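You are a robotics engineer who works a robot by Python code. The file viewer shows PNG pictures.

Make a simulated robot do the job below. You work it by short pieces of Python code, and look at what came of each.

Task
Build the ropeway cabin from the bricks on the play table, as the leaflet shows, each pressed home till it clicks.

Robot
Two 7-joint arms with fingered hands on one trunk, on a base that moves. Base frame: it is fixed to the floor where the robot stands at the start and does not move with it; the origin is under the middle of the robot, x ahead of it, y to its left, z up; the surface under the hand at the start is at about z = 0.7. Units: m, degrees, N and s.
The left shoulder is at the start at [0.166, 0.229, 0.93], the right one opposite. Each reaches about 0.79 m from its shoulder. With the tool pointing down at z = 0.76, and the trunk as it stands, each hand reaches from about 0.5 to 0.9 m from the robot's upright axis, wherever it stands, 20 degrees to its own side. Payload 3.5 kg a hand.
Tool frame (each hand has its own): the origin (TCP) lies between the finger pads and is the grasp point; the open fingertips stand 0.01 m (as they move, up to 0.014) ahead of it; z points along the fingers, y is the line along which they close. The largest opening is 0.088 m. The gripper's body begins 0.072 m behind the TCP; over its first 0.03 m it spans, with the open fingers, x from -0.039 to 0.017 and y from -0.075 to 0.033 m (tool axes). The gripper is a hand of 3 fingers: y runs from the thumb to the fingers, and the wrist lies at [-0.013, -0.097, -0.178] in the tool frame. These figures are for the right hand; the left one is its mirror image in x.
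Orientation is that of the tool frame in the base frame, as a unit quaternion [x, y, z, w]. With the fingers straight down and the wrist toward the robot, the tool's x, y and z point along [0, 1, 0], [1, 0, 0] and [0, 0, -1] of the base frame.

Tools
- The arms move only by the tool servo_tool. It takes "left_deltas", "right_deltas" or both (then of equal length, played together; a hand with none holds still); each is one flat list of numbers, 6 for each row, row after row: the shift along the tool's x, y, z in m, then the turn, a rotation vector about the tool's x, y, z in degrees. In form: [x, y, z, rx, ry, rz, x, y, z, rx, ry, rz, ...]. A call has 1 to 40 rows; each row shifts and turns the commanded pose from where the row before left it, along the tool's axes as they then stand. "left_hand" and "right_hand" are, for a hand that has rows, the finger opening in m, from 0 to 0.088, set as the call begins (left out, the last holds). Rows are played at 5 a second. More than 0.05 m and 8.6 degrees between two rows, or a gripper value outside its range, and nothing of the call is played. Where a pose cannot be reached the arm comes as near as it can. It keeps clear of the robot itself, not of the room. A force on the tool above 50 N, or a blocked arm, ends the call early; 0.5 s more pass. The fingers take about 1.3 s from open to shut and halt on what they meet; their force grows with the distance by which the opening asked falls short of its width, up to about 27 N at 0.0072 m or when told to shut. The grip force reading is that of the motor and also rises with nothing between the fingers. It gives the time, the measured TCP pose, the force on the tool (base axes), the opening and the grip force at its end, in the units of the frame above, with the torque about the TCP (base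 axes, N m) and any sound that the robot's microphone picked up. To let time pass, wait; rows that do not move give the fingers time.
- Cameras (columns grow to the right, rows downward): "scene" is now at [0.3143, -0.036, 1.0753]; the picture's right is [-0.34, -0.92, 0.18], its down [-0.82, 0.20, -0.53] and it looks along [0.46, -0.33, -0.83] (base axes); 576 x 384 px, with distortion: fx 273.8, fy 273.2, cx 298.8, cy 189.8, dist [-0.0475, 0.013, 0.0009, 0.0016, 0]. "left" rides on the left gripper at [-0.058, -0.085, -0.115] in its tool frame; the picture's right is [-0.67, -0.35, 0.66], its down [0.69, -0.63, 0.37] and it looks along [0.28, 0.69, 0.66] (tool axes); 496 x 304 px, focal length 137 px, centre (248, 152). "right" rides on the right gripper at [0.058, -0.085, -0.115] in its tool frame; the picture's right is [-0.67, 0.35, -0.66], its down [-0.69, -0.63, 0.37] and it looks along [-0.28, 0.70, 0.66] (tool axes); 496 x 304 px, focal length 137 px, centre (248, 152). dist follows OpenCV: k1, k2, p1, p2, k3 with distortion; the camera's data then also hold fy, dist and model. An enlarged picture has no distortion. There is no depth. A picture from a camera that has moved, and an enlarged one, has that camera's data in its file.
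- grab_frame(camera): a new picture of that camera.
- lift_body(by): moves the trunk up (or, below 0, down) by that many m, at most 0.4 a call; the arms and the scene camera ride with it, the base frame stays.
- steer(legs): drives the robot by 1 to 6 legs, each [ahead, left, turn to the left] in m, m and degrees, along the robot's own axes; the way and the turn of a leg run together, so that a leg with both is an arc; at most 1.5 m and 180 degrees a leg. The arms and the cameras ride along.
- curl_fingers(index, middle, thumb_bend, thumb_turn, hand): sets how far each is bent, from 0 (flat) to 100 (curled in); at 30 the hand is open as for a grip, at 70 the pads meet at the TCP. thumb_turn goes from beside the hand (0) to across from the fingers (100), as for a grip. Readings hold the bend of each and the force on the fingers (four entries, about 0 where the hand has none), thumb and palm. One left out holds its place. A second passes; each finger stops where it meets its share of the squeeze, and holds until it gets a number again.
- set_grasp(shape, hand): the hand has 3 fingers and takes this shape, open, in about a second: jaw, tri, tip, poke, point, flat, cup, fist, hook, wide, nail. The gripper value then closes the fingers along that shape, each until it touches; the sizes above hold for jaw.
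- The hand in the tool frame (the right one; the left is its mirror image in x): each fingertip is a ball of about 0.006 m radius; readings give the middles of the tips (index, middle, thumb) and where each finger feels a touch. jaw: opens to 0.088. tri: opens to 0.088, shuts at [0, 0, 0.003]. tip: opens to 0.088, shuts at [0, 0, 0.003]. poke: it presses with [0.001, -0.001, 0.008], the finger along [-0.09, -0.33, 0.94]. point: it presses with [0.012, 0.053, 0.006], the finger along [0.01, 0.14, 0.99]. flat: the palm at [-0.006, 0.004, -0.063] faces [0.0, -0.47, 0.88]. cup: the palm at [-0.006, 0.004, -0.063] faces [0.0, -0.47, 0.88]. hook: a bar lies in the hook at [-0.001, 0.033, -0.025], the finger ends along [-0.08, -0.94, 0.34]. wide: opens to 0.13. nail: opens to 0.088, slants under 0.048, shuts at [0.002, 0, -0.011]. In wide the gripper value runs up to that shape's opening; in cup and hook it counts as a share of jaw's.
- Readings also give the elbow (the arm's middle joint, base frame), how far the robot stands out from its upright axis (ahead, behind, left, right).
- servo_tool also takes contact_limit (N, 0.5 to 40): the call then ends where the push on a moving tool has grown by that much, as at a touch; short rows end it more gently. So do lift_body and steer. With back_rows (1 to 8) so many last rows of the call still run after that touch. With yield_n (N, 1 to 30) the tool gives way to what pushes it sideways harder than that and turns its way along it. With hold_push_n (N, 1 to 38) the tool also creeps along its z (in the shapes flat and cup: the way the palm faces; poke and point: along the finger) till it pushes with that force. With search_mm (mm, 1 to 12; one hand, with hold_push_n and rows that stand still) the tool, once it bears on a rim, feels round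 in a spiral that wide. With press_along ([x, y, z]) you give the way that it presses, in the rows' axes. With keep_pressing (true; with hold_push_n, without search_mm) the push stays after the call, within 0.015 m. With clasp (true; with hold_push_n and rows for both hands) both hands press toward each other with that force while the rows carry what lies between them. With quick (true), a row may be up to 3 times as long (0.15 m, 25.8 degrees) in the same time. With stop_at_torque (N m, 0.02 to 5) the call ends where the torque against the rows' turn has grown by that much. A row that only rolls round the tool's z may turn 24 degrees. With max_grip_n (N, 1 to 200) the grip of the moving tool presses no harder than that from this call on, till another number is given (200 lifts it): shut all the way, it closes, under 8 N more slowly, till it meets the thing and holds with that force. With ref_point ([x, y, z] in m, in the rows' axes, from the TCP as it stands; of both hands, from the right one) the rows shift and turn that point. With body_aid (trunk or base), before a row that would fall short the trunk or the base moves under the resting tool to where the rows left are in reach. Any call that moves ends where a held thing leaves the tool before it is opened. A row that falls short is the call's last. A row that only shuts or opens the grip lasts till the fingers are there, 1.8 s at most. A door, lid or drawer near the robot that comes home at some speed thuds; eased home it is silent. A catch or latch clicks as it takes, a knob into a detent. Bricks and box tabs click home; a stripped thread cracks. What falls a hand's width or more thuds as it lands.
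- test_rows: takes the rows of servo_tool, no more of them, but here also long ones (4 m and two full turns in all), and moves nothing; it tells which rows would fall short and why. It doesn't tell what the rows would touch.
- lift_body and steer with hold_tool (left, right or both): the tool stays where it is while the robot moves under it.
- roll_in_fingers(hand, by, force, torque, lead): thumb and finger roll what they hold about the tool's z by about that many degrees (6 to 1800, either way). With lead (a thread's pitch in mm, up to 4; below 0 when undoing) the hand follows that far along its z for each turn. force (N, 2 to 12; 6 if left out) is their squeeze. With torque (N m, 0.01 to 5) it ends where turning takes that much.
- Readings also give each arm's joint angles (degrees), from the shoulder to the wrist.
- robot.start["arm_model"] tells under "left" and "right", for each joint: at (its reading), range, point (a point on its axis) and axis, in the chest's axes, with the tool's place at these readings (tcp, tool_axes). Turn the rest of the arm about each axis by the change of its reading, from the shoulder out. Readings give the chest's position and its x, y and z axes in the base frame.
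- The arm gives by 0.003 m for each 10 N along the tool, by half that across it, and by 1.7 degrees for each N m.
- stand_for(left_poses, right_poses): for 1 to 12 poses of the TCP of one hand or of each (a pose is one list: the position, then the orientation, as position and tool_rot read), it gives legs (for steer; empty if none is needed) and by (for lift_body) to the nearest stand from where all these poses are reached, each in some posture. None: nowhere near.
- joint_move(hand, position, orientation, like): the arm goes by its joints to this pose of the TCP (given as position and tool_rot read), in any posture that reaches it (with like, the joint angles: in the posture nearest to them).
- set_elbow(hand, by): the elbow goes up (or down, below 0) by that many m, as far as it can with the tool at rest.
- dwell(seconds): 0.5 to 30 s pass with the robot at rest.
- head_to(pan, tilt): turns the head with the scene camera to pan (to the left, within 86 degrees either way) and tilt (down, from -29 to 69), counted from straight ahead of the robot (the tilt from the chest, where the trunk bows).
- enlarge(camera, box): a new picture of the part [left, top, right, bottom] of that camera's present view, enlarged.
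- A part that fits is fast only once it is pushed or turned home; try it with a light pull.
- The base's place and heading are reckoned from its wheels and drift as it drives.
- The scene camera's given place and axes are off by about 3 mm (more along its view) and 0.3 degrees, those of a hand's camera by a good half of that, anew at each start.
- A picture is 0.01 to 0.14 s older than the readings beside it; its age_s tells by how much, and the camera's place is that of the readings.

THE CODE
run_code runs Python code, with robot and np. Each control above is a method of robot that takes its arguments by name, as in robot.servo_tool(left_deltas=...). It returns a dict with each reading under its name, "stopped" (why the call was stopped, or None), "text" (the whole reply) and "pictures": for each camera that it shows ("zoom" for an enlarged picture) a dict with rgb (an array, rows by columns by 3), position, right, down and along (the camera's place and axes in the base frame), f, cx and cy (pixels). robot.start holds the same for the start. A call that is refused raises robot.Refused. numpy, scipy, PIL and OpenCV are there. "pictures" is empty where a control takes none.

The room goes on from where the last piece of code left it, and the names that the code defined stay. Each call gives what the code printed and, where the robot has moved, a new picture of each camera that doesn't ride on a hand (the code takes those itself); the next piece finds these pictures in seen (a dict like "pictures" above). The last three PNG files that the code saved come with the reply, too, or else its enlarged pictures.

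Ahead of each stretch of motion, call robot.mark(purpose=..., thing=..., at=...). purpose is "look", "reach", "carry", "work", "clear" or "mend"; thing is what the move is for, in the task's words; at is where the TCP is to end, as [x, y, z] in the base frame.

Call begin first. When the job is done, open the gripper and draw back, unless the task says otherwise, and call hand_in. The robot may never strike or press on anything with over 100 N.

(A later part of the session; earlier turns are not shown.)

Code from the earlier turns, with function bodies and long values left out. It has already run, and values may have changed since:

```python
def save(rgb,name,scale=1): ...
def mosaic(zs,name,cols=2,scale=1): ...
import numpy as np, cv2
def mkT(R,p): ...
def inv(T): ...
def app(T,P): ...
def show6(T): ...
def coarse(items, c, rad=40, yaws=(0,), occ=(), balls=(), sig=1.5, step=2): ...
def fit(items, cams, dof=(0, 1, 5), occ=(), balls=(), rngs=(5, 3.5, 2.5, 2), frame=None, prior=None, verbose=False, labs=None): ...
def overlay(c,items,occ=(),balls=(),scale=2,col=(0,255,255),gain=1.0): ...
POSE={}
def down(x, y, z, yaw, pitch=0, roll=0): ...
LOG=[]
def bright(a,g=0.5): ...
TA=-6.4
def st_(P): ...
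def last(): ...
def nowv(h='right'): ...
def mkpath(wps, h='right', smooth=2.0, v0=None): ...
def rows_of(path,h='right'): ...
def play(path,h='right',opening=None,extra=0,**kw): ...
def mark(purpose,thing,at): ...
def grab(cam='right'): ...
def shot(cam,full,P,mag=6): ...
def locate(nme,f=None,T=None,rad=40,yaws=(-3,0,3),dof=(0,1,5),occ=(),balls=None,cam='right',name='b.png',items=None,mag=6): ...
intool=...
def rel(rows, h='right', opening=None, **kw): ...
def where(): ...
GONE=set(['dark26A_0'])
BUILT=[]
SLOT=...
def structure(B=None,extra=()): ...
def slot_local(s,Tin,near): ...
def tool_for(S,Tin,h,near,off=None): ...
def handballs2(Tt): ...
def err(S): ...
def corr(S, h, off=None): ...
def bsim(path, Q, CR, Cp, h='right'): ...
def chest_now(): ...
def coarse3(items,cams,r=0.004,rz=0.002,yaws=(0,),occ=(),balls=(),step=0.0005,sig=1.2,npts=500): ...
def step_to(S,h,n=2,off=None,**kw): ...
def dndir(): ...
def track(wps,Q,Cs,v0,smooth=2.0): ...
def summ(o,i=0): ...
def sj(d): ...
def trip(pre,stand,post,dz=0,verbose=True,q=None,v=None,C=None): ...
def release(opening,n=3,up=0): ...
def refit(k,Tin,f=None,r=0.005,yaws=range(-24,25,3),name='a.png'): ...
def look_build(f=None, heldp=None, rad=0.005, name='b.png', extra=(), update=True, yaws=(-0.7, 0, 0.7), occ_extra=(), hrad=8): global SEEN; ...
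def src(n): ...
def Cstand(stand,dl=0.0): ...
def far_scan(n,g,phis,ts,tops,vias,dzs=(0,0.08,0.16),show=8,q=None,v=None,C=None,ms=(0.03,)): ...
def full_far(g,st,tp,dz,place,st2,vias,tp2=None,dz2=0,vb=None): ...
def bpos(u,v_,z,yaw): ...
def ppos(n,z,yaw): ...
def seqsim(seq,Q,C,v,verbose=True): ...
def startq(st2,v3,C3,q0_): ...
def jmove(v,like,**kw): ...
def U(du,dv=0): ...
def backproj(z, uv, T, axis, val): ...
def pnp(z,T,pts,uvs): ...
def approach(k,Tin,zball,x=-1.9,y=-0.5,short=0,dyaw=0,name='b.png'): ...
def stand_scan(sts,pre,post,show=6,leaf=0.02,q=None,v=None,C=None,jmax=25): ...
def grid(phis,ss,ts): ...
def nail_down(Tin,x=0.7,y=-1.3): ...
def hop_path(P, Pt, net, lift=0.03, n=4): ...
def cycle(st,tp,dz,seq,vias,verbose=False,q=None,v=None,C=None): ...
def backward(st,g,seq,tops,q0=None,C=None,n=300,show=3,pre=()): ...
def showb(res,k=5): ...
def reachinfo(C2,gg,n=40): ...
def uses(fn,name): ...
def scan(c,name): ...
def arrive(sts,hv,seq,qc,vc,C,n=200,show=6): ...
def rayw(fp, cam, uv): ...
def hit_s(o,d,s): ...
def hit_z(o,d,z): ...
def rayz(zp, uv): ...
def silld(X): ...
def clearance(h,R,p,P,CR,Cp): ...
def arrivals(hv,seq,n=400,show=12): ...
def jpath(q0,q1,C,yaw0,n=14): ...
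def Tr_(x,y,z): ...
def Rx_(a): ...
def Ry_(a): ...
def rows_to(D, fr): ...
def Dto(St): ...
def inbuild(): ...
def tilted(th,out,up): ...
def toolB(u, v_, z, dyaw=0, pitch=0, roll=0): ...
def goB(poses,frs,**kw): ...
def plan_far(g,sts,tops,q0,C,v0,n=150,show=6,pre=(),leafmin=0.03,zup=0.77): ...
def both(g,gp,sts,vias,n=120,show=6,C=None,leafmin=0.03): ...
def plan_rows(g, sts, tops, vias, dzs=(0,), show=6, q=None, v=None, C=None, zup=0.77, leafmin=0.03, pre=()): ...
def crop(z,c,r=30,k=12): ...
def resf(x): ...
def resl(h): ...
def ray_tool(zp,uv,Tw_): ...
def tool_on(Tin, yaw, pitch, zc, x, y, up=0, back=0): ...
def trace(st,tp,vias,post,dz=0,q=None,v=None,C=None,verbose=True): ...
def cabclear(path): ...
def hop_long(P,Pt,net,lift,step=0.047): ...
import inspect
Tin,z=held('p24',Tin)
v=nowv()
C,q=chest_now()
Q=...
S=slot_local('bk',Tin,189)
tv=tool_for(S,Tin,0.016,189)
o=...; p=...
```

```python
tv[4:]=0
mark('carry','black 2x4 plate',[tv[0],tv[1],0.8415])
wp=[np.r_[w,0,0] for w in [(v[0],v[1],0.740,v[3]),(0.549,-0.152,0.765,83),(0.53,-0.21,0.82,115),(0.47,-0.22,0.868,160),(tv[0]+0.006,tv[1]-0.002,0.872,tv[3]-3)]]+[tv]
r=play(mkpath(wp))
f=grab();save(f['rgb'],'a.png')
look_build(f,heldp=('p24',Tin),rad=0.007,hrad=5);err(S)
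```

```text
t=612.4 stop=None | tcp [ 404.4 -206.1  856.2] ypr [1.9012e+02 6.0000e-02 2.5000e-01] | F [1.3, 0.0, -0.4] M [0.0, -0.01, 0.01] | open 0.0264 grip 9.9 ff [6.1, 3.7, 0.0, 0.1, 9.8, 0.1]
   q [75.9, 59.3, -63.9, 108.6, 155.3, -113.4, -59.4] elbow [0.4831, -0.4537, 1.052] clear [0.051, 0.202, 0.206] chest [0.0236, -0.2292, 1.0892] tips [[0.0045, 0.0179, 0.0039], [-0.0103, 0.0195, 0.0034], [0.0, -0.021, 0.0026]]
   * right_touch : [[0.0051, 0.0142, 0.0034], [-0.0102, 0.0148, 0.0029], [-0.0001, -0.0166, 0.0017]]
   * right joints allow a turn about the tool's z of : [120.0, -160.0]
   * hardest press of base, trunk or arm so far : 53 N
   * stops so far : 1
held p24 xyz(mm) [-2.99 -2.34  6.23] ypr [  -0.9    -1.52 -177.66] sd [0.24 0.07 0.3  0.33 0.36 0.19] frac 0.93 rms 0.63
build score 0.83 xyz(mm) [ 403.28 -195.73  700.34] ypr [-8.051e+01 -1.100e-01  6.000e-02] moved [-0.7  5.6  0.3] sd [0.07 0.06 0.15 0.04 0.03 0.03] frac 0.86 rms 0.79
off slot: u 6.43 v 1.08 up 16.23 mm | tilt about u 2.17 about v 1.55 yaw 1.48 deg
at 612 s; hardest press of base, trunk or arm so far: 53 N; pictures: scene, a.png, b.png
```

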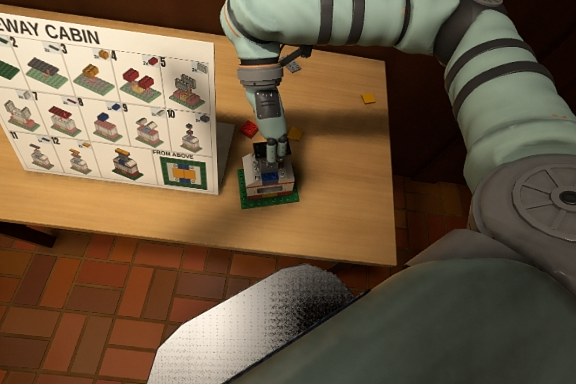

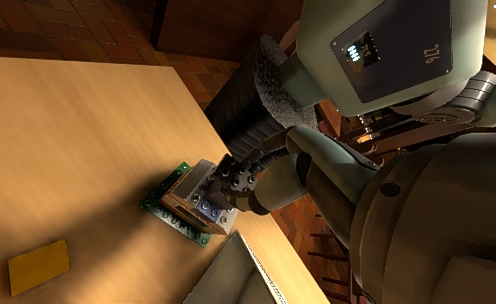

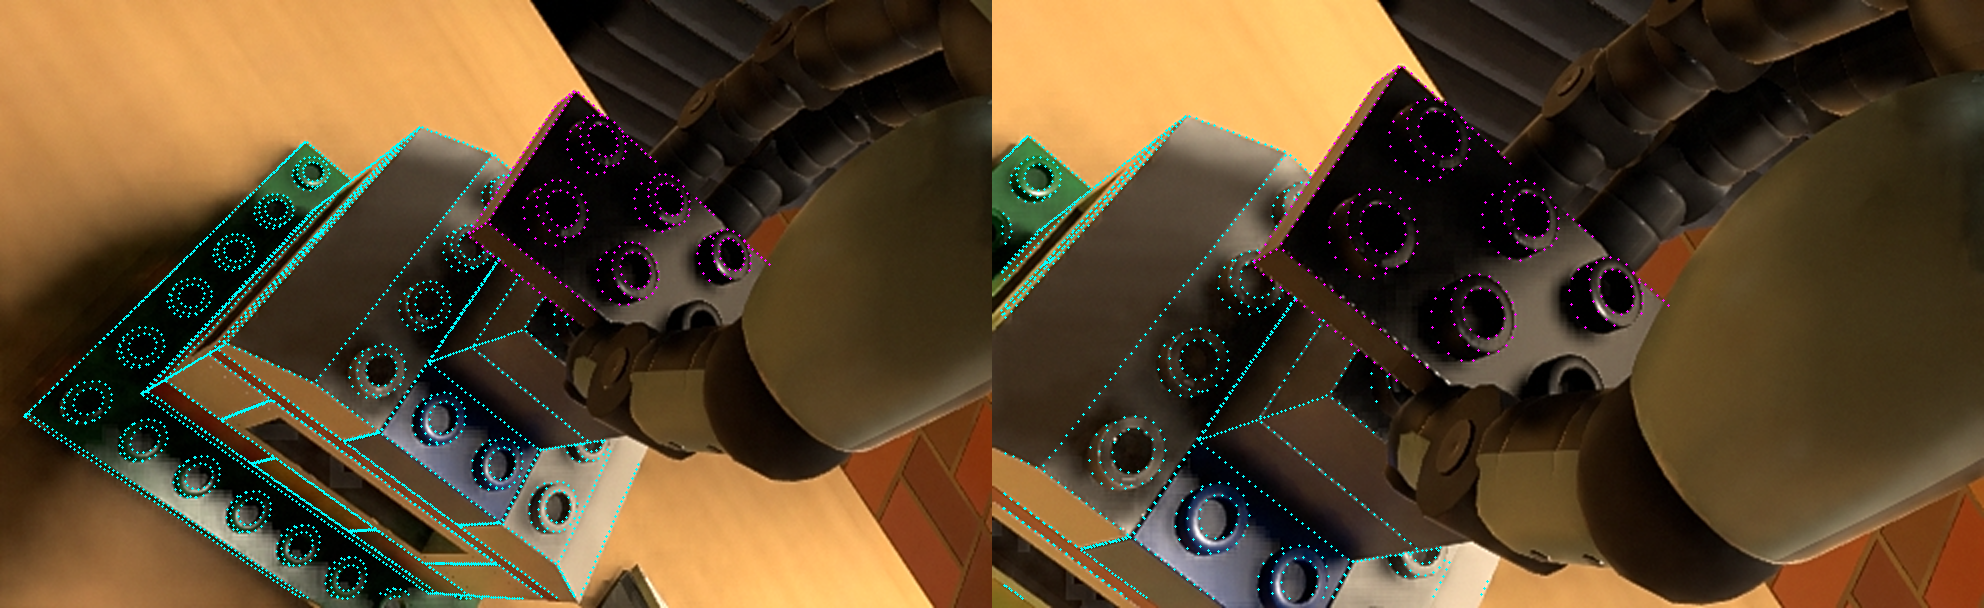

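```python
Tin=SEEN['Tin']
d=corr(S,0.0062);print(d)
step_to(S,0.0062)
look_build(grab(),heldp=('p24',Tin),rad=0.004,hrad=4);err(S)
r=robot.enlarge(camera='scene',box=[235,125,305,185]);save(bright(r['pictures']['zoom']['rgb']) if False else r['pictures']['zoom']['rgb'],'a.png')
```

```text
[-6.66862937  0.82082609  9.87177025 -2.19099526  1.52700796  1.48736152]
t=613.1 stop=None | tcp [ 401.3 -197.9  845.6] ypr [188.61  -2.09   1.61] | F [-0.7, 0.2, 0.5] M [0.0, 0.02, -0.02] | open 0.0264 grip 9.6 ff [6.2, 3.3, 0.0, 0.0, 9.7, 0.0]
   q [75.7, 56.9, -65.3, 105.6, 155.7, -113.2, -58.6] elbow [0.4858, -0.443, 1.046] clear [0.032, 0.191, 0.21] chest [0.0237, -0.229, 1.0892] tips [[0.0045, 0.0179, 0.0039], [-0.0108, 0.0176, 0.0028], [0.0, -0.021, 0.0026]]
   * right_touch : [[0.0048, 0.014, 0.0031], [-0.0098, 0.014, 0.0028], [-0.0001, -0.0166, 0.0013]]
   * right joints allow a turn about the tool's z of : [120.0, -170.0]
   * hardest press of base, trunk or arm so far : 53 N
   * stops so far : 1
held p24 xyz(mm) [-2.62 -2.32  6.27] ypr [ 3.0000e-02 -1.6500e+00 -1.7814e+02] sd [0.25 0.07 0.29 0.34 0.41 0.19] frac 0.93 rms 0.65
build score 0.90 xyz(mm) [ 403.19 -197.16  700.81] ypr [-80.65  -0.11  -0.09] moved [-0.1 -1.4  0.8] sd [0.07 0.05 0.14 0.04 0.03 0.03] frac 0.91 rms 0.79
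off slot: u -1.48 v -0.59 up 5.67 mm | tilt about u -0.32 about v 0.17 yaw -0.98 deg
at 613 s; hardest press of base, trunk or arm so far: 53 N; pictures: scene, b.png, a.png
```

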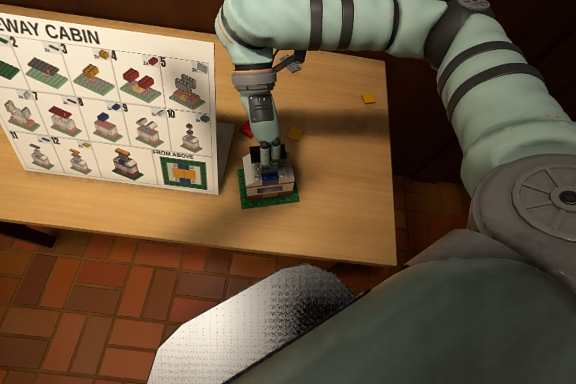

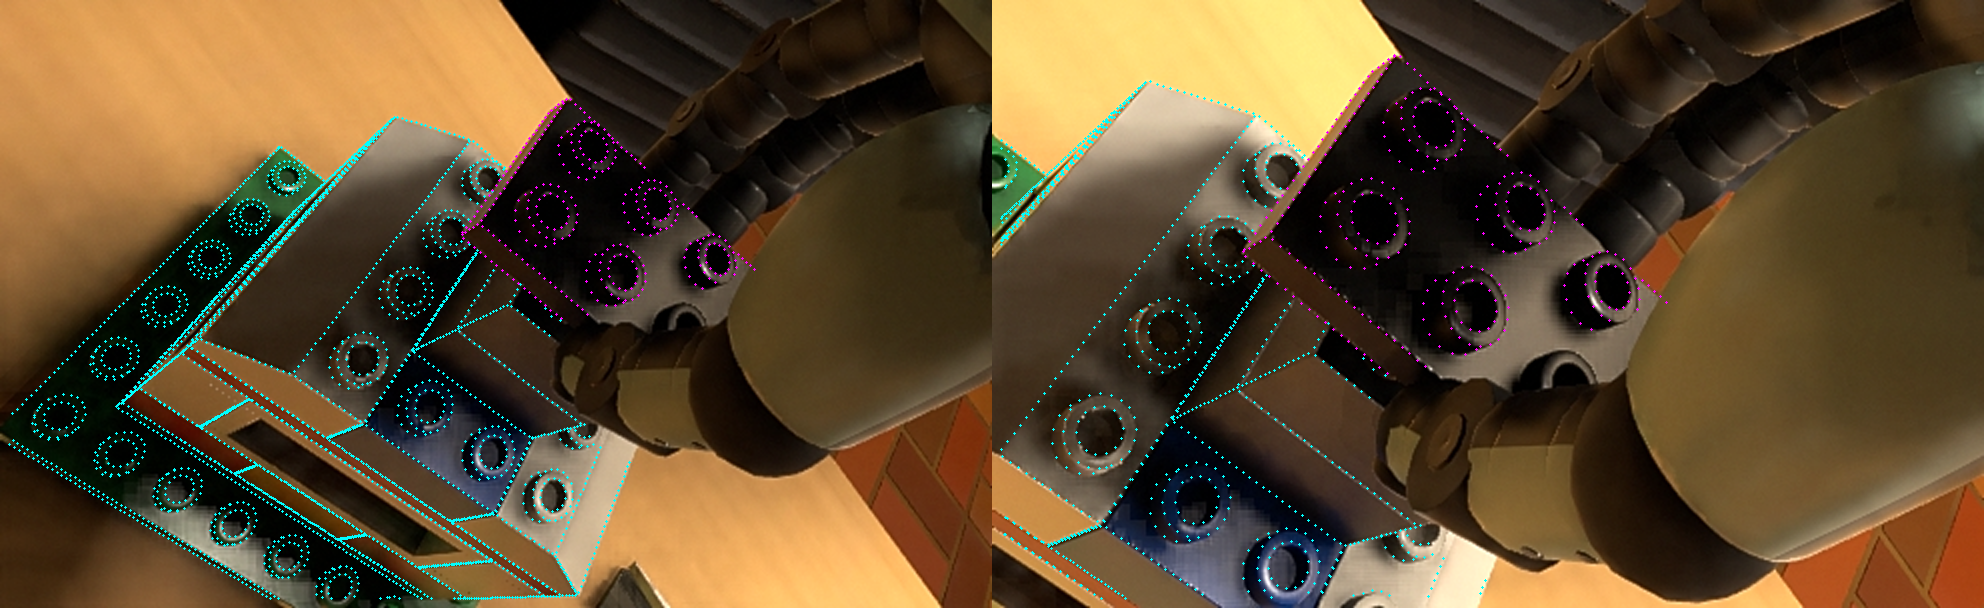

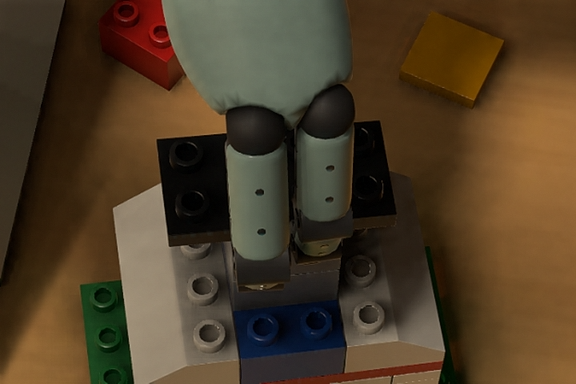

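```python
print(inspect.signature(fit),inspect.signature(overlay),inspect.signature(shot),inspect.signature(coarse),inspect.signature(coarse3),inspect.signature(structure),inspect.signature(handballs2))
Tin=SEEN['Tin'];Tw=SEEN['Tw'];B=SEEN['B'];b=handballs2(Tw)
fs=grab('scene');zs=shot('scene',fs,app(B,[(u,v_,z_) for u in(-.05,.05) for v_ in(-.034,.034) for z_ in (0.07,0.15)]))
it=structure(B);P_=Tw@Tin
M,sc=coarse3(it,[zs],r=0.008,yaws=(-0.7,0,0.7),occ=[('p24',P_)],balls=b);it=[(k,M@T) for k,T in it]
M2,info=fit(it,[zs],dof=range(6),occ=[('p24',M@P_)],balls=b,prior=(.003,.003,.002,.004,.004,.05),frame=mkT(np.eye(3),app(M@B,[0,0,0.12])),rngs=(4,3,2.5,2));Bs=M2@M@B
print(sc,show6(Bs),info)
P2=M2@M@P_
b2=handballs2(M2@M@Tw)
M3,info=fit([('p24',P2)],[zs],dof=(0,1,5),balls=b2,rngs=(5,4,3,2.5,2));print(info)
print('pred',show6(inv(Bs)@P2),'scene fit',show6(inv(Bs)@M3@P2))
save(overlay(zs,structure(Bs)+[('p24',M3@P2)],(),b2,gain=2.0,scale=2)['rgb'],'a.png')
zh=SEEN['zs'][1];im=overlay(zh,[('p24',P_)],structure(B),b,gain=2.5,scale=4)['rgb'];save(im[50:900,400:1500],'b.png')
```

```text
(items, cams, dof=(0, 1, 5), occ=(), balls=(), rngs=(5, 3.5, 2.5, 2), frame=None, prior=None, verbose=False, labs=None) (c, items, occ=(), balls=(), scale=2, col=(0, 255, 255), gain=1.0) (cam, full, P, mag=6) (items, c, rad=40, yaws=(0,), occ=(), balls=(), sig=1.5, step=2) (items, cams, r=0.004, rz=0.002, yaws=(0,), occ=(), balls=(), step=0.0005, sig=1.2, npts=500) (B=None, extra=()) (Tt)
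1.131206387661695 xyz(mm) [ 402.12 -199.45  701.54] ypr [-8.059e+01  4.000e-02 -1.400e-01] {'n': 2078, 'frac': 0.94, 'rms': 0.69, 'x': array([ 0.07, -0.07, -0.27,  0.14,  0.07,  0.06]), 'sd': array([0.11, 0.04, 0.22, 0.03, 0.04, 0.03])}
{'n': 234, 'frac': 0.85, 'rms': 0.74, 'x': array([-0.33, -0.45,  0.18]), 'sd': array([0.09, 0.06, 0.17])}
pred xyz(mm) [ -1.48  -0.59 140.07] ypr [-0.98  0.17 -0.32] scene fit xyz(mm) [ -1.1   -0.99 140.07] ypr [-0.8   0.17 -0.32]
at 613 s; hardest press of base, trunk or arm so far: 53 N; pictures: a.png, b.png
```

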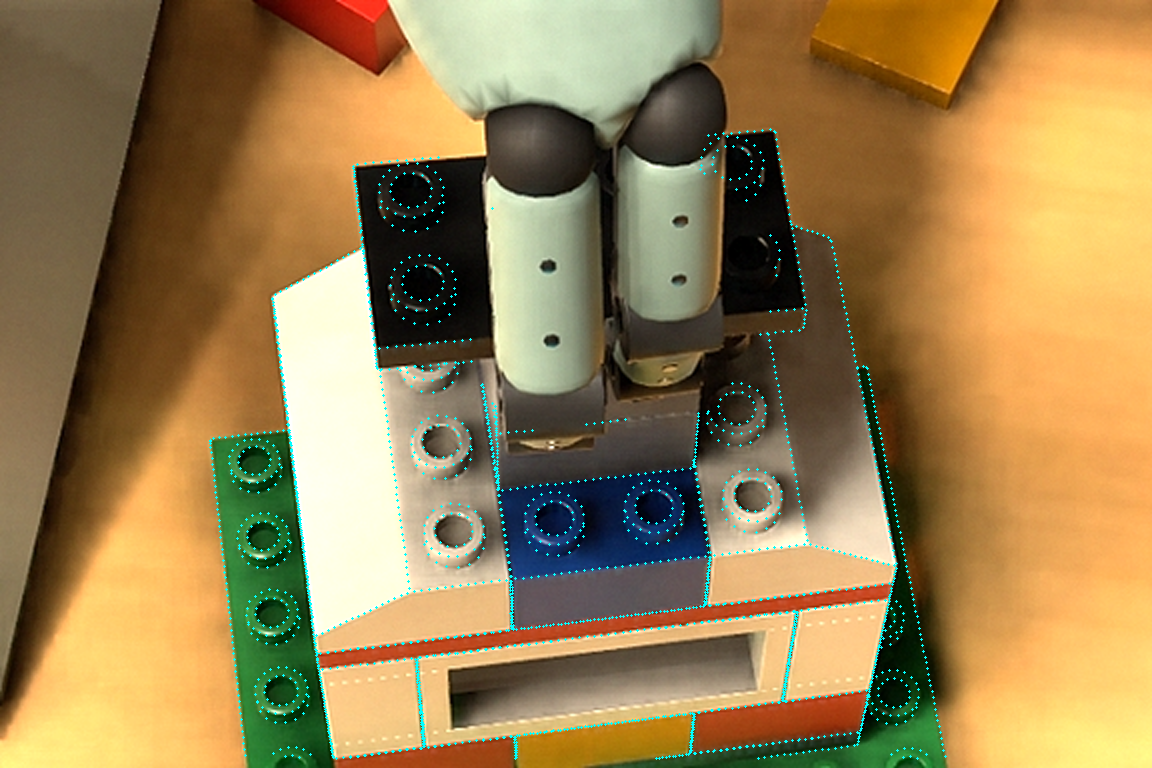

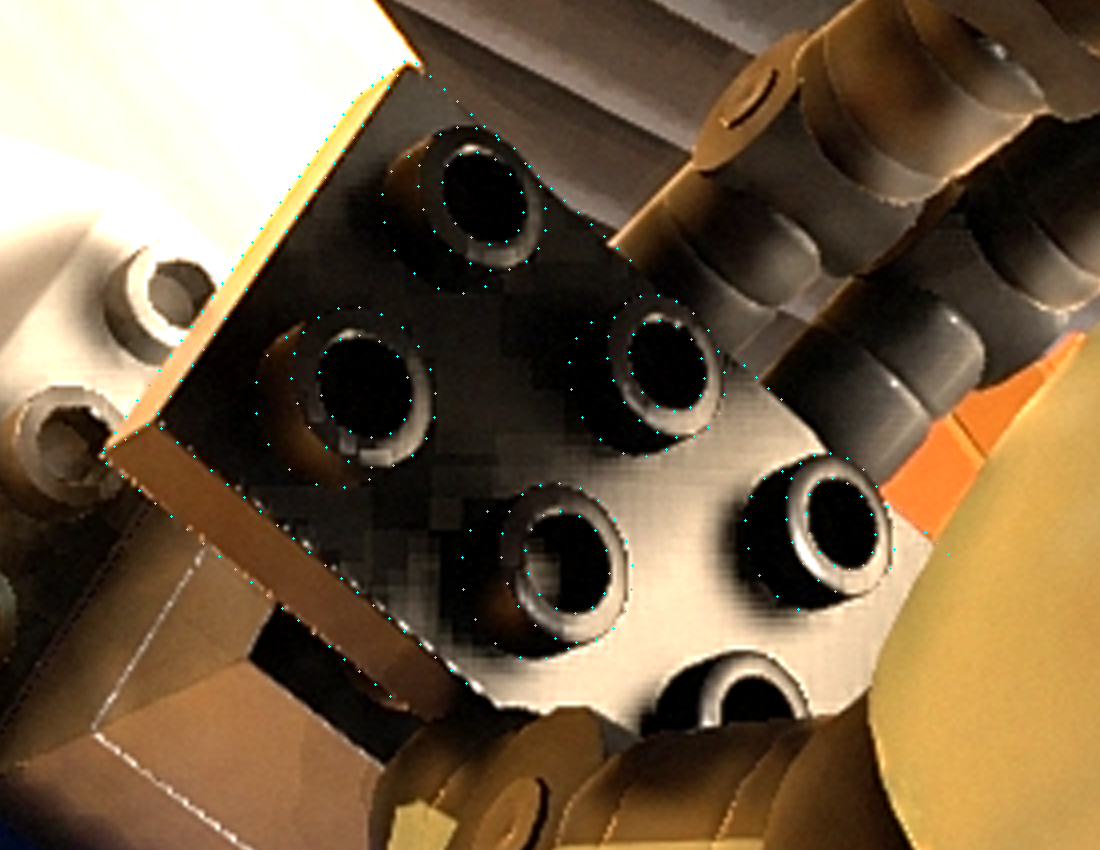

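```python
mark('work','black 2x4 plate',[0.403,-0.199,0.8405])
dn=np.r_[dndir(),0,0,0]
c=corr(S,0.0048);print(c);c[3:5]=0
r=rel([c,dn*1.3,dn*1.3,dn*0.8])
look_build(grab(),heldp=('p24',Tin),rad=0.003,hrad=4);err(S)
```

```text
[ 1.46814391 -0.64898685  0.88946685  0.34940097  0.20569919 -0.96369576]
t=614.2 stop=None | tcp [ 401.3 -199.8  843.5] ypr [189.42  -2.1    1.6 ] | F [0.9, -0.2, 3.5] M [0.01, 0.0, 0.01] | open 0.0265 grip 10.1 ff [6.6, 3.7, 0.0, 0.0, 10.1, 0.0]
   q [75.5, 56.7, -65.5, 105.3, 155.7, -113.8, -59.2] elbow [0.4834, -0.4434, 1.0428] clear [0.032, 0.189, 0.21] chest [0.0231, -0.2293, 1.0893] tips [[0.0045, 0.0179, 0.0039], [-0.0108, 0.0176, 0.0028], [0.0, -0.021, 0.0026]]
   * right_touch : [[0.0044, 0.0146, 0.0027], [-0.0103, 0.0139, 0.0031], [-0.0001, -0.0168, 0.0015]]
   * right joints allow a turn about the tool's z of : [120.0, -170.0]
   * hardest press of base, trunk or arm so far : 53 N
   * stops so far : 1
held p24 xyz(mm) [-2.54 -2.5   5.48] ypr [ 1.3000e-01 -2.0900e+00 -1.7742e+02] sd [0.25 0.07 0.28 0.33 0.37 0.19] frac 0.92 rms 0.6
build score 0.90 xyz(mm) [ 403.15 -196.95  701.28] ypr [-8.091e+01  4.000e-02  9.000e-02] moved [-0.   0.2  1.3] sd [0.08 0.05 0.15 0.04 0.03 0.03] frac 0.91 rms 0.76
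off slot: u -0.45 v 0.20 up 3.26 mm | tilt about u 0.24 about v 0.47 yaw 0.02 deg
at 614 s; hardest press of base, trunk or arm so far: 53 N; pictures: scene, b.png
```

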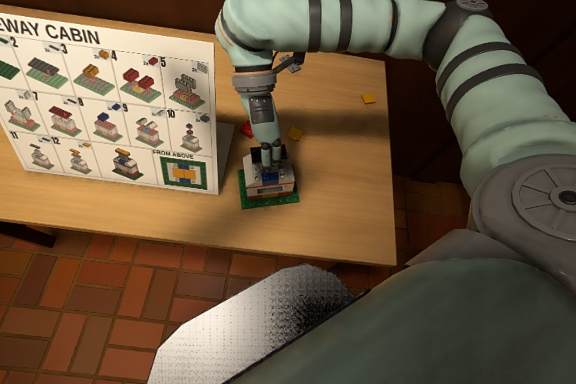

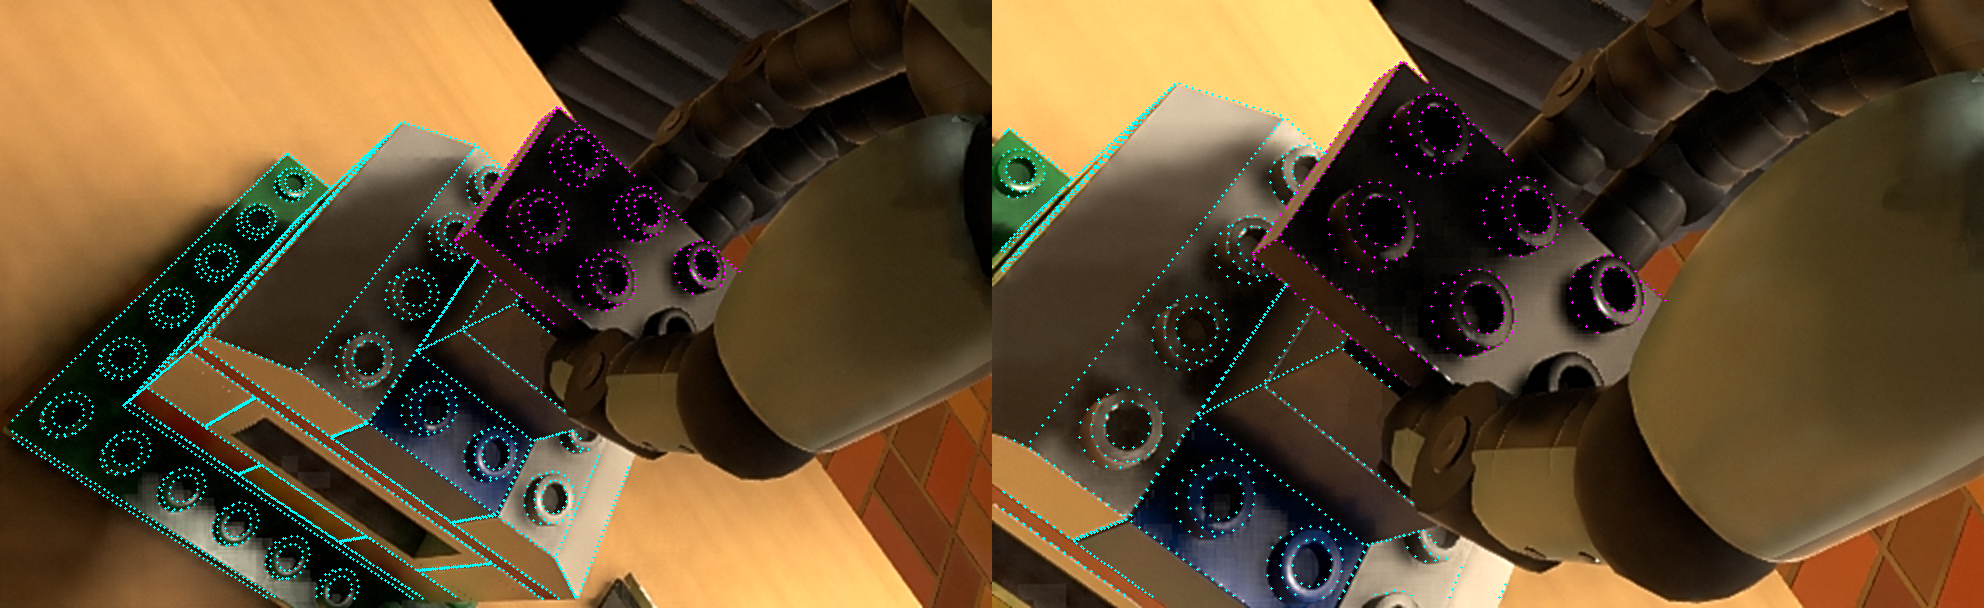

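```python
for i,r in enumerate(LOG):
    if 'click' in r['text']:
        print(i,r['time_s'],'F before',LOG[i-1]['right_ft_force'][2],'after',r['right_ft_force'][2],'open',r['right_opening'],r['right_gripper_force'],'z',LOG[i-1]['right_position'][2],r['right_position'][2],[l for l in r['text'].split('\n') if 'click' in l])
```

```text
41 71.3 F before 4.1 after 31.5 open 0.0 5.1 z 0.7233 0.7206 ['heard: click']
87 171.4 F before 1.9 after 33.0 open 0.0058 5.5 z 0.7268 0.7216 ['heard: click']
94 182.9 F before 0.4 after 11.8 open 0.0223 27.0 z 0.7344 0.7298 ['heard: click']
107 204.3 F before 10.2 after 14.0 open 0.0242 19.7 z 0.7277 0.7284 ['heard: click']
118 222.0 F before 18.1 after 27.0 open 0.051 25.9 z 0.7293 0.7269 ['heard: click']
133 249.6 F before 6.5 after 18.4 open 0.0526 26.4 z 0.7309 0.726 ['heard: click']
147 267.5 F before 5.8 after 12.6 open 0.0045 13.9 z 0.7547 0.7511 ['heard: click']
157 279.8 F before 7.2 after 17.8 open 0.0517 15.5 z 0.7656 0.7606 ['heard: click']
169 299.0 F before 6.6 after 15.7 open 0.0354 16.3 z 0.7625 0.7591 ['heard: click']
181 319.6 F before 8.9 after 14.8 open 0.0023 12.1 z 0.7515 0.7473 ['heard: click']
204 351.2 F before 0.8 after 7.9 open 0.0022 0.1 z 0.7949 0.7898 ['heard: click']
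248 441.6 F before -0.3 after 2.3 open 0.0041 12.5 z 0.7961 0.7897 ['heard: click']
261 461.2 F before 18.8 after 24.6 open 0.0539 25.7 z 0.7896 0.7872 ['heard: click']
269 473.9 F before 9.5 after 24.2 open 0.0554 25.6 z 0.7939 0.7896 ['heard: click']
285 506.7 F before 7.5 after 24.6 open 0.0518 26.0 z 0.7928 0.7885 ['heard: click']
300 530.4 F before 4.0 after 15.5 open 0.0267 15.7 z 0.8163 0.811 ['heard: click']
313 554.4 F before 4.9 after 12.8 open 0.0265 15.8 z 0.8327 0.8286 ['heard: click']
at 614 s; hardest press of base, trunk or arm so far: 53 N; pictures: none, as the robot has not moved
```

```python
Tin=SEEN['Tin']
r=release(0.042,n=2)
r=rel([-dn*6,-dn*8+[-0.3,-1,0,0,0,0],-dn*3+[-0.3,-1,0,0,0,0]])
r=rel([(0,0,0)]*3,opening=0.003,max_grip_n=200)
look_build(grab(),rad=0.003,extra=['bk'] if False else ())
z=SEEN['zs'][0];Tw=SEEN['Tw'];T0=SEEN['B']@SLOT['bk'][1]@mkT(np.eye(3),[0,0,0.0032])
M,info=fit([('p24',T0)],[z],dof=range(6),balls=handballs2(Tw),prior=(.003,.003,.003,.1,.1,.1));print(show6(inv(SEEN['B']@SLOT['bk'][1])@M@T0),info['frac'],'in tool',show6(inv(Tw)@M@T0))
```

```text
t=615.6 stop=None | tcp [ 402.4 -199.1  842. ] ypr [189.42  -2.17   1.51] | F [0.5, 0.0, 0.5] M [-0.03, -0.01, 0.04] | open 0.0407 grip 0.0 ff [0.0, 0.1, 0.1, 0.0, 0.1, 0.0]
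   q [75.3, 56.6, -65.5, 105.3, 155.5, -113.7, -59.3] elbow [0.4845, -0.4426, 1.0453] clear [0.03, 0.188, 0.21] chest [0.0236, -0.2292, 1.0892] tips [[0.0047, 0.0266, 0.004], [-0.0104, 0.0254, 0.0028], [-0.0002, -0.0275, 0.0023]]
   * right joints allow a turn about the tool's z of : [120.0, -170.0]
   * hardest press of base, trunk or arm so far : 53 N
   * stops so far : 1
t=616.7 stop=None | tcp [ 402.9 -199.3  858.7] ypr [189.5  -2.1   1.6] | F [-0.6, -1.4, 0.5] M [0.01, 0.0, 0.0] | open 0.0407 grip 0.1 ff [0.1, 0.0, 0.0, 0.1, 0.0, 0.0]
   q [77.6, 57.7, -65.5, 105.8, 158.4, -114.7, -58.2] elbow [0.4882, -0.4448, 1.0519] clear [0.041, 0.205, 0.208] chest [0.0236, -0.2293, 1.0892] tips [[0.0047, 0.0266, 0.004], [-0.0104, 0.0254, 0.0028], [-0.0002, -0.0275, 0.0023]]
   * right joints allow a turn about the tool's z of : [120.0, -170.0]
   * hardest press of base, trunk or arm so far : 53 N
   * stops so far : 1
t=618.8 stop=None | tcp [ 402.8 -199.3  858.6] ypr [189.42  -2.1    1.6 ] | F [0.0, -0.5, 0.6] M [-0.02, -0.01, -0.06] | open 0.0030 grip 0.0 ff [0.0, 0.0, 0.0, 0.0, 0.0, 0.0]
   q [77.6, 57.7, -65.5, 105.7, 158.4, -114.7, -58.2] elbow [0.4882, -0.4448, 1.0519] clear [0.041, 0.204, 0.208] chest [0.0235, -0.2292, 1.0892] tips [[0.0053, 0.0067, 0.0023], [-0.0091, 0.0069, 0.003], [-0.0001, -0.0084, 0.0017]]
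   * left_mean force : [0.1, -0.03, -0.14]
   * right_mean force : [0.0, 0.06, 0.08]
   * right joints allow a turn about the tool's z of : [120.0, -170.0]
   * hardest press of base, trunk or arm so far : 53 N
   * stops so far : 1
build score 0.84 xyz(mm) [ 404.87 -197.23  701.9 ] ypr [-80.96   0.2    0.12] moved [ 1.7 -0.3  1.9] sd [0.09 0.07 0.17 0.04 0.04 0.04] frac 0.85 rms 0.72
xyz(mm) [-0.88 -0.69  1.39] ypr [ 0.21  0.25 -0.04] 0.86 in tool xyz(mm) [-3.6  -0.43 22.78] ypr [-3.0000e-02 -1.9800e+00 -1.7772e+02]
at 619 s; hardest press of base, trunk or arm so far: 53 N; pictures: scene, b.png
```

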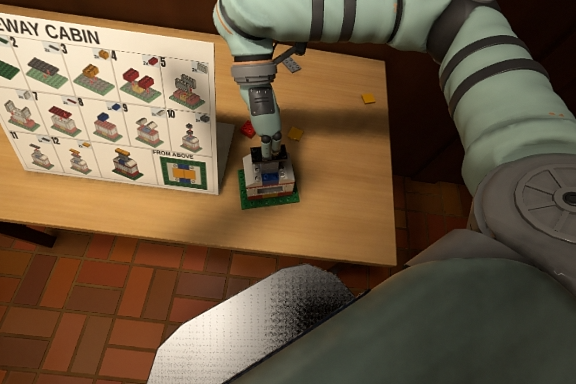

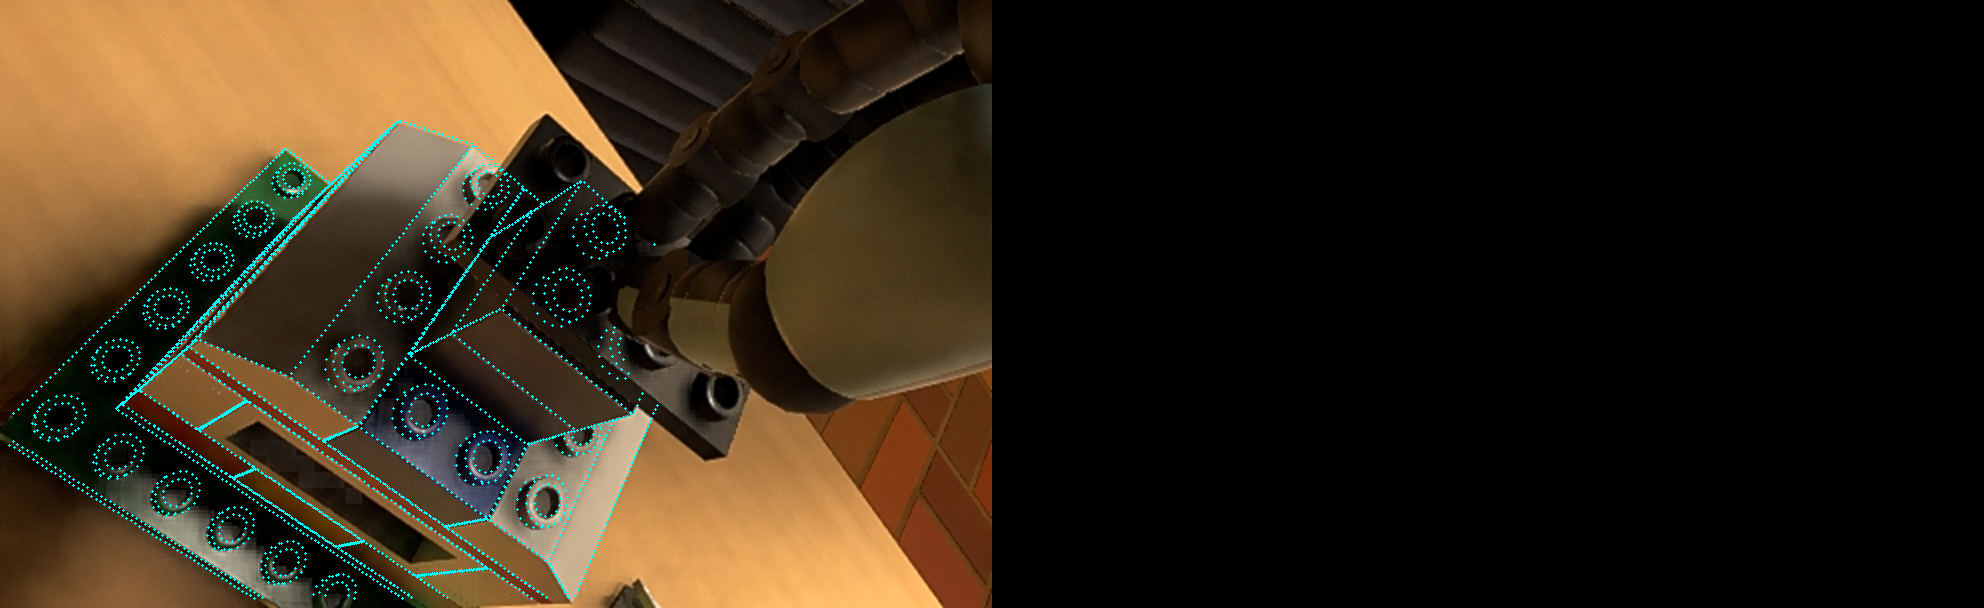

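```python
r=rel([dn*2.5+[-1.3,0,0,0,0,0]]+[dn*3]*4,opening=0.003,contact_limit=20)
```

```text
t=620.5 stop=stopped in row 5 (right hand): the force on the tool changed by as much as was asked; the commanded pose now lies on the row's line, as far along as the tool got | tcp [ 404.2 -198.3  854.7] ypr [189.1   -2.51   1.65] | F [1.3, -0.6, 5.6] M [0.0, 0.0, -0.03] | open 0.0011 grip 0.0 ff [1.3, 2.4, 0.1, 0.1, 1.8, 0.0]
   q [77.1, 57.1, -65.6, 105.0, 158.0, -114.6, -58.6] elbow [0.4867, -0.4411, 1.0508] clear [0.036, 0.201, 0.21] chest [0.0233, -0.2294, 1.0892] tips [[0.0047, 0.0069, 0.0042], [-0.0091, 0.0073, 0.003], [-0.0006, -0.0084, 0.003]]
   * right_touch : [[0.007, 0.0091, 0.0094], [-0.0084, 0.0054, 0.0104], [-0.0052, -0.0099, 0.0101]]
   * right joints allow a turn about the tool's z of : [120.0, -170.0]
   * heard : click
   * hardest press of base, trunk or arm so far : 53 N
   * stops so far : 1
   * stopped in row 5 (right hand) : the force on the tool changed by as much as was asked; the commanded pose now lies on the row's line, as far along as the tool got
at 620 s; hardest press of base, trunk or arm so far: 53 N; pictures: scene
```

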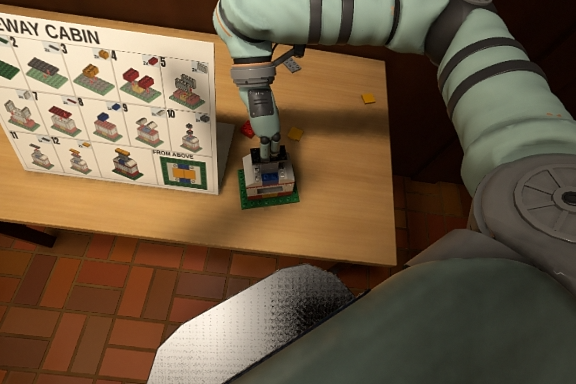

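```python
BUILT.append('bk') if isinstance(BUILT,list) else BUILT.add('bk')
GONE.append('black') if isinstance(GONE,list) else GONE.add('black')
look_build(grab(),rad=0.003)
v=nowv();C,q=chest_now()
A=POSE['tileA'];R_=POSE['red22']
for y,y2 in ((156.15,170),(156.15,125),(66.15,80)):
    wp=[tuple(v[:4]+[0,0,0.014,0]),(0.45,-0.225,0.872,189+(y-189)*0.3),(0.525,-0.258,0.80,189+(y-189)*0.85),(A[0,3],A[1,3],0.74,y)]
    o,p=track(wp,q[None],C[None],v);print(y,len(p),summ(o),cabclear(p).round(3))
    o2,p2=track([(A[0,3],A[1,3],0.695,y),(A[0,3],A[1,3],0.73,y),(R_[0,3],R_[1,3],0.735,y2),(R_[0,3],R_[1,3],0.722,y2),(R_[0,3],R_[1,3],0.752,y2)],o['Q'],C[None],p[-1]);print('   ',summ(o2),cabclear(p2).min())
    o3,p3=track([(0.53,-0.20,0.82,y2+(189-y2)*0.3),(0.47,-0.22,0.868,180),(0.41,-0.215,0.875,189),(0.405,-0.215,0.847,189)],o2['Q'],C[None],p2[-1]);print('   ',summ(o3))
    o3,p3=track([(0.53,-0.20,0.82,y2+(189-y2)*0.3),(0.47,-0.20,0.868,180),(0.405,-0.183,0.875,189),(0.40,-0.183,0.847,189)],o2['Q'],C[None],p2[-1]);print('   ',summ(o3))
```

```text
build score 0.91 xyz(mm) [ 401.93 -197.9   699.94] ypr [-8.081e+01 -8.000e-02  1.200e-01] moved [-2.9 -0.7 -0.1] sd [0.1  0.06 0.17 0.04 0.04 0.04] frac 0.89 rms 0.7
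156.15 8 err 0.001 leaf 0.045 self 0.211 wall 0.086 mar 6 j4 38 jump 7 q [  60.   60.  -59.   76.  145. -102.  -76.] elbow z 1.00 [-0.018 -0.01   0.004  0.013  0.033  0.037  0.048  0.052]
    err 0.000 leaf 0.055 self 0.192 wall 0.065 mar 16 j4 37 jump 9 q [  75.   38.  -64.   52.  148. -116.  -77.] elbow z 0.99 0.045288538125134434
    err 0.000 leaf 0.046 self 0.198 wall 0.106 mar 5 j4 35 jump 11 q [  73.   61.  -63.  109.  154. -113.  -60.] elbow z 1.04
    err 0.001 leaf 0.031 self 0.198 wall 0.107 mar 5 j4 39 jump 11 q [  76.   55.  -64.  105.  153. -112.  -58.] elbow z 1.04
156.15 8 err 0.001 leaf 0.045 self 0.211 wall 0.086 mar 6 j4 38 jump 7 q [  60.   60.  -59.   76.  145. -102.  -76.] elbow z 1.00 [-0.018 -0.01   0.004  0.013  0.033  0.037  0.048  0.052]
    err 0.000 leaf 0.061 self 0.218 wall 0.064 mar 20 j4 59 jump 7 q [ 65.  53. -59.  76. 131. -76. -51.] elbow z 0.99 0.045101174651689405
    err 0.001 leaf 0.050 self 0.206 wall 0.105 mar 5 j4 35 jump 7 q [  73.   60.  -62.  109.  154. -113.  -60.] elbow z 1.04
    err 0.001 leaf 0.031 self 0.212 wall 0.104 mar 5 j4 39 jump 7 q [  76.   55.  -64.  105.  153. -113.  -58.] elbow z 1.04
66.15 18 err 0.001 leaf 0.045 self 0.209 wall 0.086 mar 6 j4 29 jump 13 q [ 48.  81. -61. 112.  73. -35.  23.] elbow z 1.04 [-0.018 -0.011 -0.008 -0.006 -0.001  0.004  0.009  0.015  0.024  0.028
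  0.03   0.035  0.042  0.05   0.059  0.065  0.063  0.063]
    err 0.000 leaf 0.060 self 0.233 wall 0.065 mar 68 j4 33 jump 6 q [ 63.  63. -66.  98.  88. -45.   8.] elbow z 1.01 0.028489919096225485
    err 0.000 leaf 0.049 self 0.206 wall 0.102 mar 5 j4 35 jump 12 q [  74.   61.  -64.  109.  154. -111.  -61.] elbow z 1.05
    err 0.000 leaf 0.031 self 0.212 wall 0.102 mar 5 j4 39 jump 12 q [  77.   55.  -65.  105.  153. -111.  -59.] elbow z 1.04
at 620 s; hardest press of base, trunk or arm so far: 53 N; pictures: b.png
```

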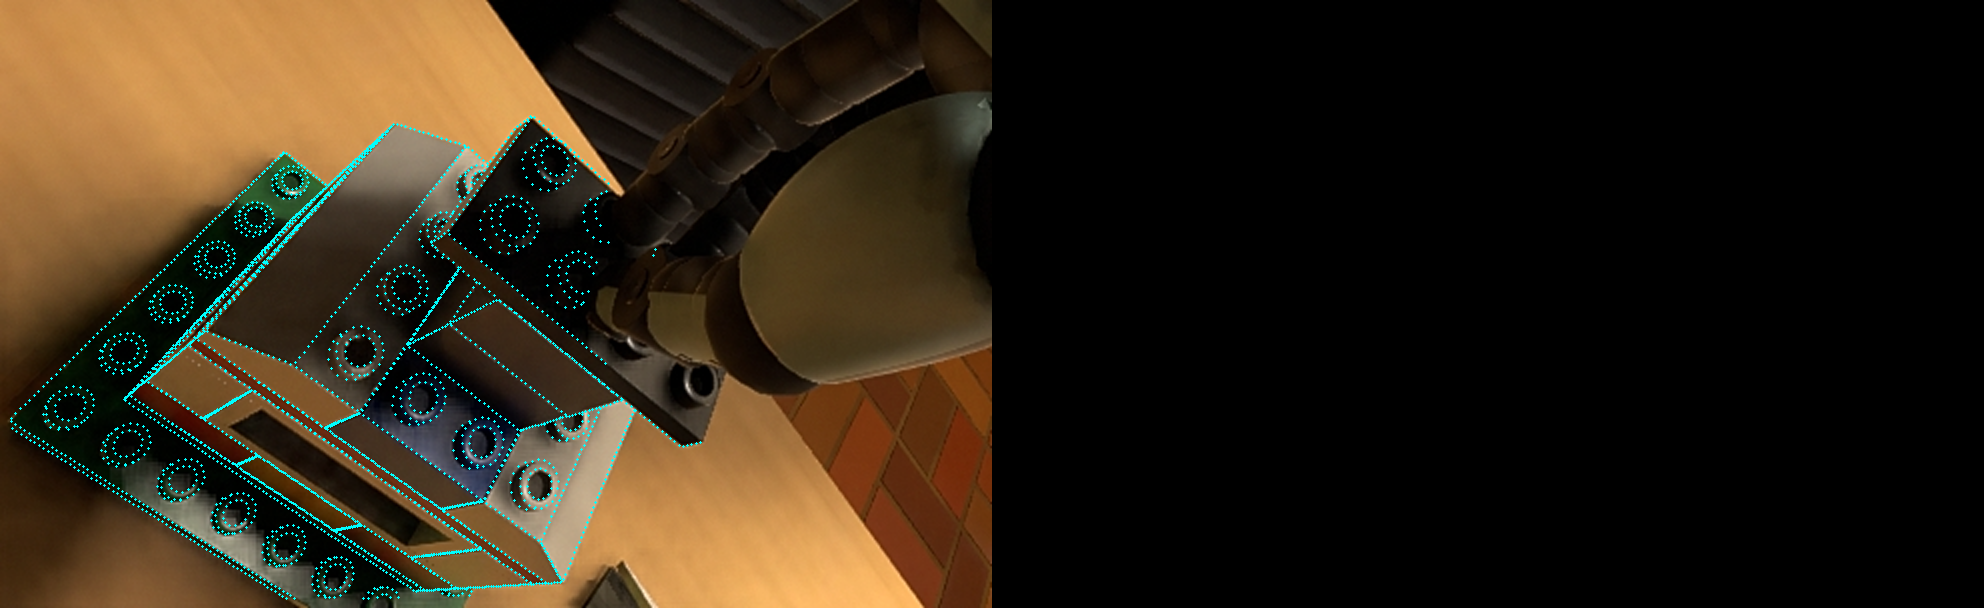

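```python
y=156.15
hv=np.r_[A[:3,3]-down(0,0,0,y)[:3,:3]@[0.0002,-0.001,0],y,0,0];hv[2]=0.738
mark('reach','first yellow tile',[hv[0],hv[1],0.696])
wp=[v+[0,0,0.012,0,0,0],np.r_[0.425,-0.208,0.878,186,-1,0.7],np.r_[0.475,-0.235,0.868,176,0,0],np.r_[0.532,-0.260,0.80,161,0,0],hv]
p=mkpath(wp);print(len(p),cabclear(p).round(3))
r=play(p)
robot.set_grasp(shape='nail',hand='right')
f=grab();save(f['rgb'],'a.png');T,z=locate('tileA',f=f,rad=25,name='b.png');print(show6(intool(T,z)))
```

```text
8 [-0.016 -0.006  0.014  0.024  0.04   0.04   0.048  0.051]
t=622.5 stop=None | tcp [ 546.3 -262.9  737.1] ypr [156.57   0.29  -0.22] | F [0.4, -0.3, 0.0] M [0.0, -0.03, 0.04] | open 0.0051 grip 0.0 ff [0.1, 0.1, 0.0, 0.0, 0.1, 0.0]
   q [59.6, 60.1, -57.8, 76.4, 143.8, -101.8, -75.6] elbow [0.4644, -0.4919, 0.9984] clear [0.137, 0.083, 0.23] chest [0.0238, -0.2295, 1.0892] tips [[0.0047, 0.0071, 0.003], [-0.0102, 0.0079, 0.0022], [-0.0002, -0.0082, 0.0025]]
   * right joints allow a turn about the tool's z of : [80.0, -160.0]
   * hardest press of base, trunk or arm so far : 53 N
   * stops so far : 1
tileA score 0.84 xyz(mm) [ 548.03 -260.3   700.  ] ypr [66.3  0.   0. ] shift [1.2 4.4 0. ] frac 0.93 rms 0.52 
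   6dof xyz(mm) [ 548.05 -260.12  700.01] ypr [66.01 -1.25  0.35] sd [0.15 0.23 0.44 0.63 0.43 0.27] 0.4
xyz(mm) [-1.33 -0.24 39.8 ] ypr [-179.91   -0.46 -179.61]
at 624 s; hardest press of base, trunk or arm so far: 53 N; pictures: scene, a.png, b.png
```

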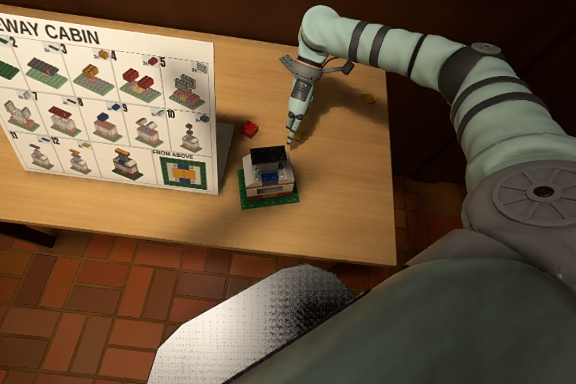

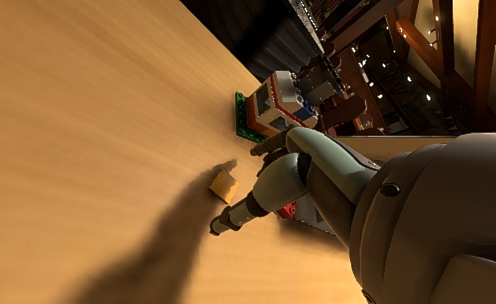

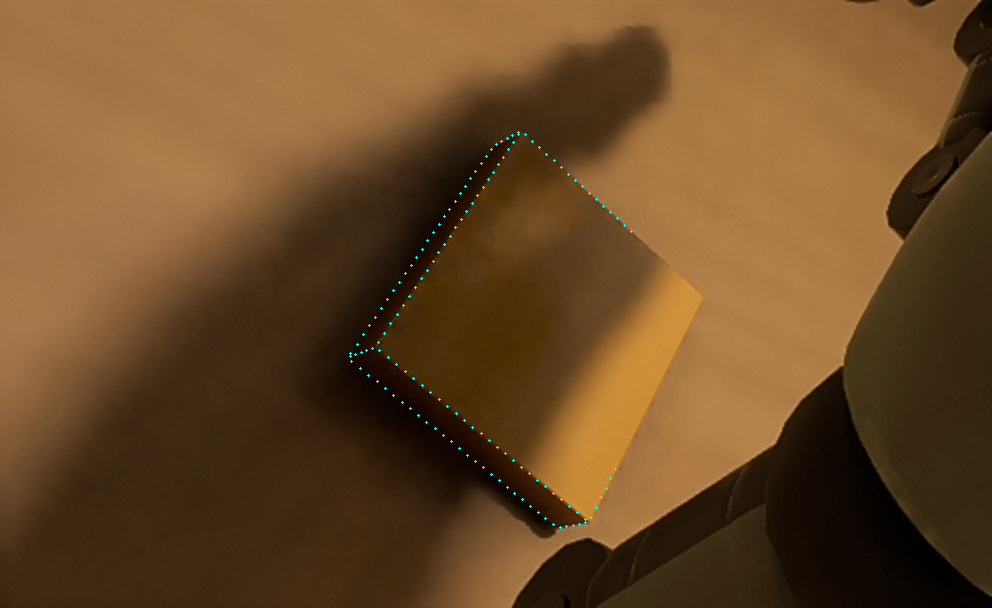

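```python
POSE['tileA']=T;Tin=intool(T,z)
fs=grab('scene')
Tr,zr=locate('red22',f=fs,cam='scene',rad=30,balls=(),name=None)
Tbs=POSE['base']
zs=shot('scene',fs,app(Tbs,[(u,v_,z_) for u in(-.066,.066) for v_ in(-.05,.05) for z_ in (0.0,0.15)]))
it=structure(Tbs);M,sc=coarse3(it,[zs],r=0.008,yaws=(-0.7,0,0.7));it=[(k,M@T_) for k,T_ in it]
M2,info=fit(it,[zs],dof=(0,1,5),rngs=(4,3,2.5,2));print('base in scene',show6(M2@M@Tbs),info['frac'])
Tt_,zt=locate('tileA',f=fs,cam='scene',rad=30,name=None)
Th,zh=locate('red22',f=f,rad=20,name=None)
mosaic([overlay(zr,[('b22',Tr)],gain=1.5),overlay(zt,[('tile',Tt_)],gain=1.5),overlay(zh,[('b22',Th)],gain=1.5)],'a.png',cols=2)
```

```text
red22 score 0.88 xyz(mm) [ 549.57 -151.04  700.  ] ypr [57.31  0.    0.  ] shift [-3.4 -3.8  0. ] frac 0.93 rms 0.48 
   6dof xyz(mm) [ 552.74 -150.75  695.86] ypr [ 5.719e+01 -3.000e-02 -5.000e-01] sd [1.06 0.14 1.45 0.37 0.37 0.29] 0.38
base in scene xyz(mm) [ 400.93 -199.69  702.  ] ypr [-80.8   0.    0. ] 0.93
tileA score 0.81 xyz(mm) [ 546.35 -264.74  700.  ] ypr [66.67  0.    0.  ] shift [-1.7 -4.4  0. ] frac 0.7 rms 0.66 
   6dof xyz(mm) [ 554.07 -265.46  690.5 ] ypr [67.13 -6.18 -2.3 ] sd [2.49 0.46 3.51 1.18 1.44 0.49] 0.48
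red22 score 0.97 xyz(mm) [ 551.41 -144.8   700.  ] ypr [57.83  0.    0.  ] shift [-1.6  2.4  0. ] frac 0.99 rms 0.56 
   6dof xyz(mm) [ 551.63 -147.78  702.05] ypr [58.03  0.61  0.45] sd [0.34 2.38 1.6  1.04 0.53 1.6 ] 0.5
at 630 s; hardest press of base, trunk or arm so far: 53 N; pictures: none, as the robot has not moved
```

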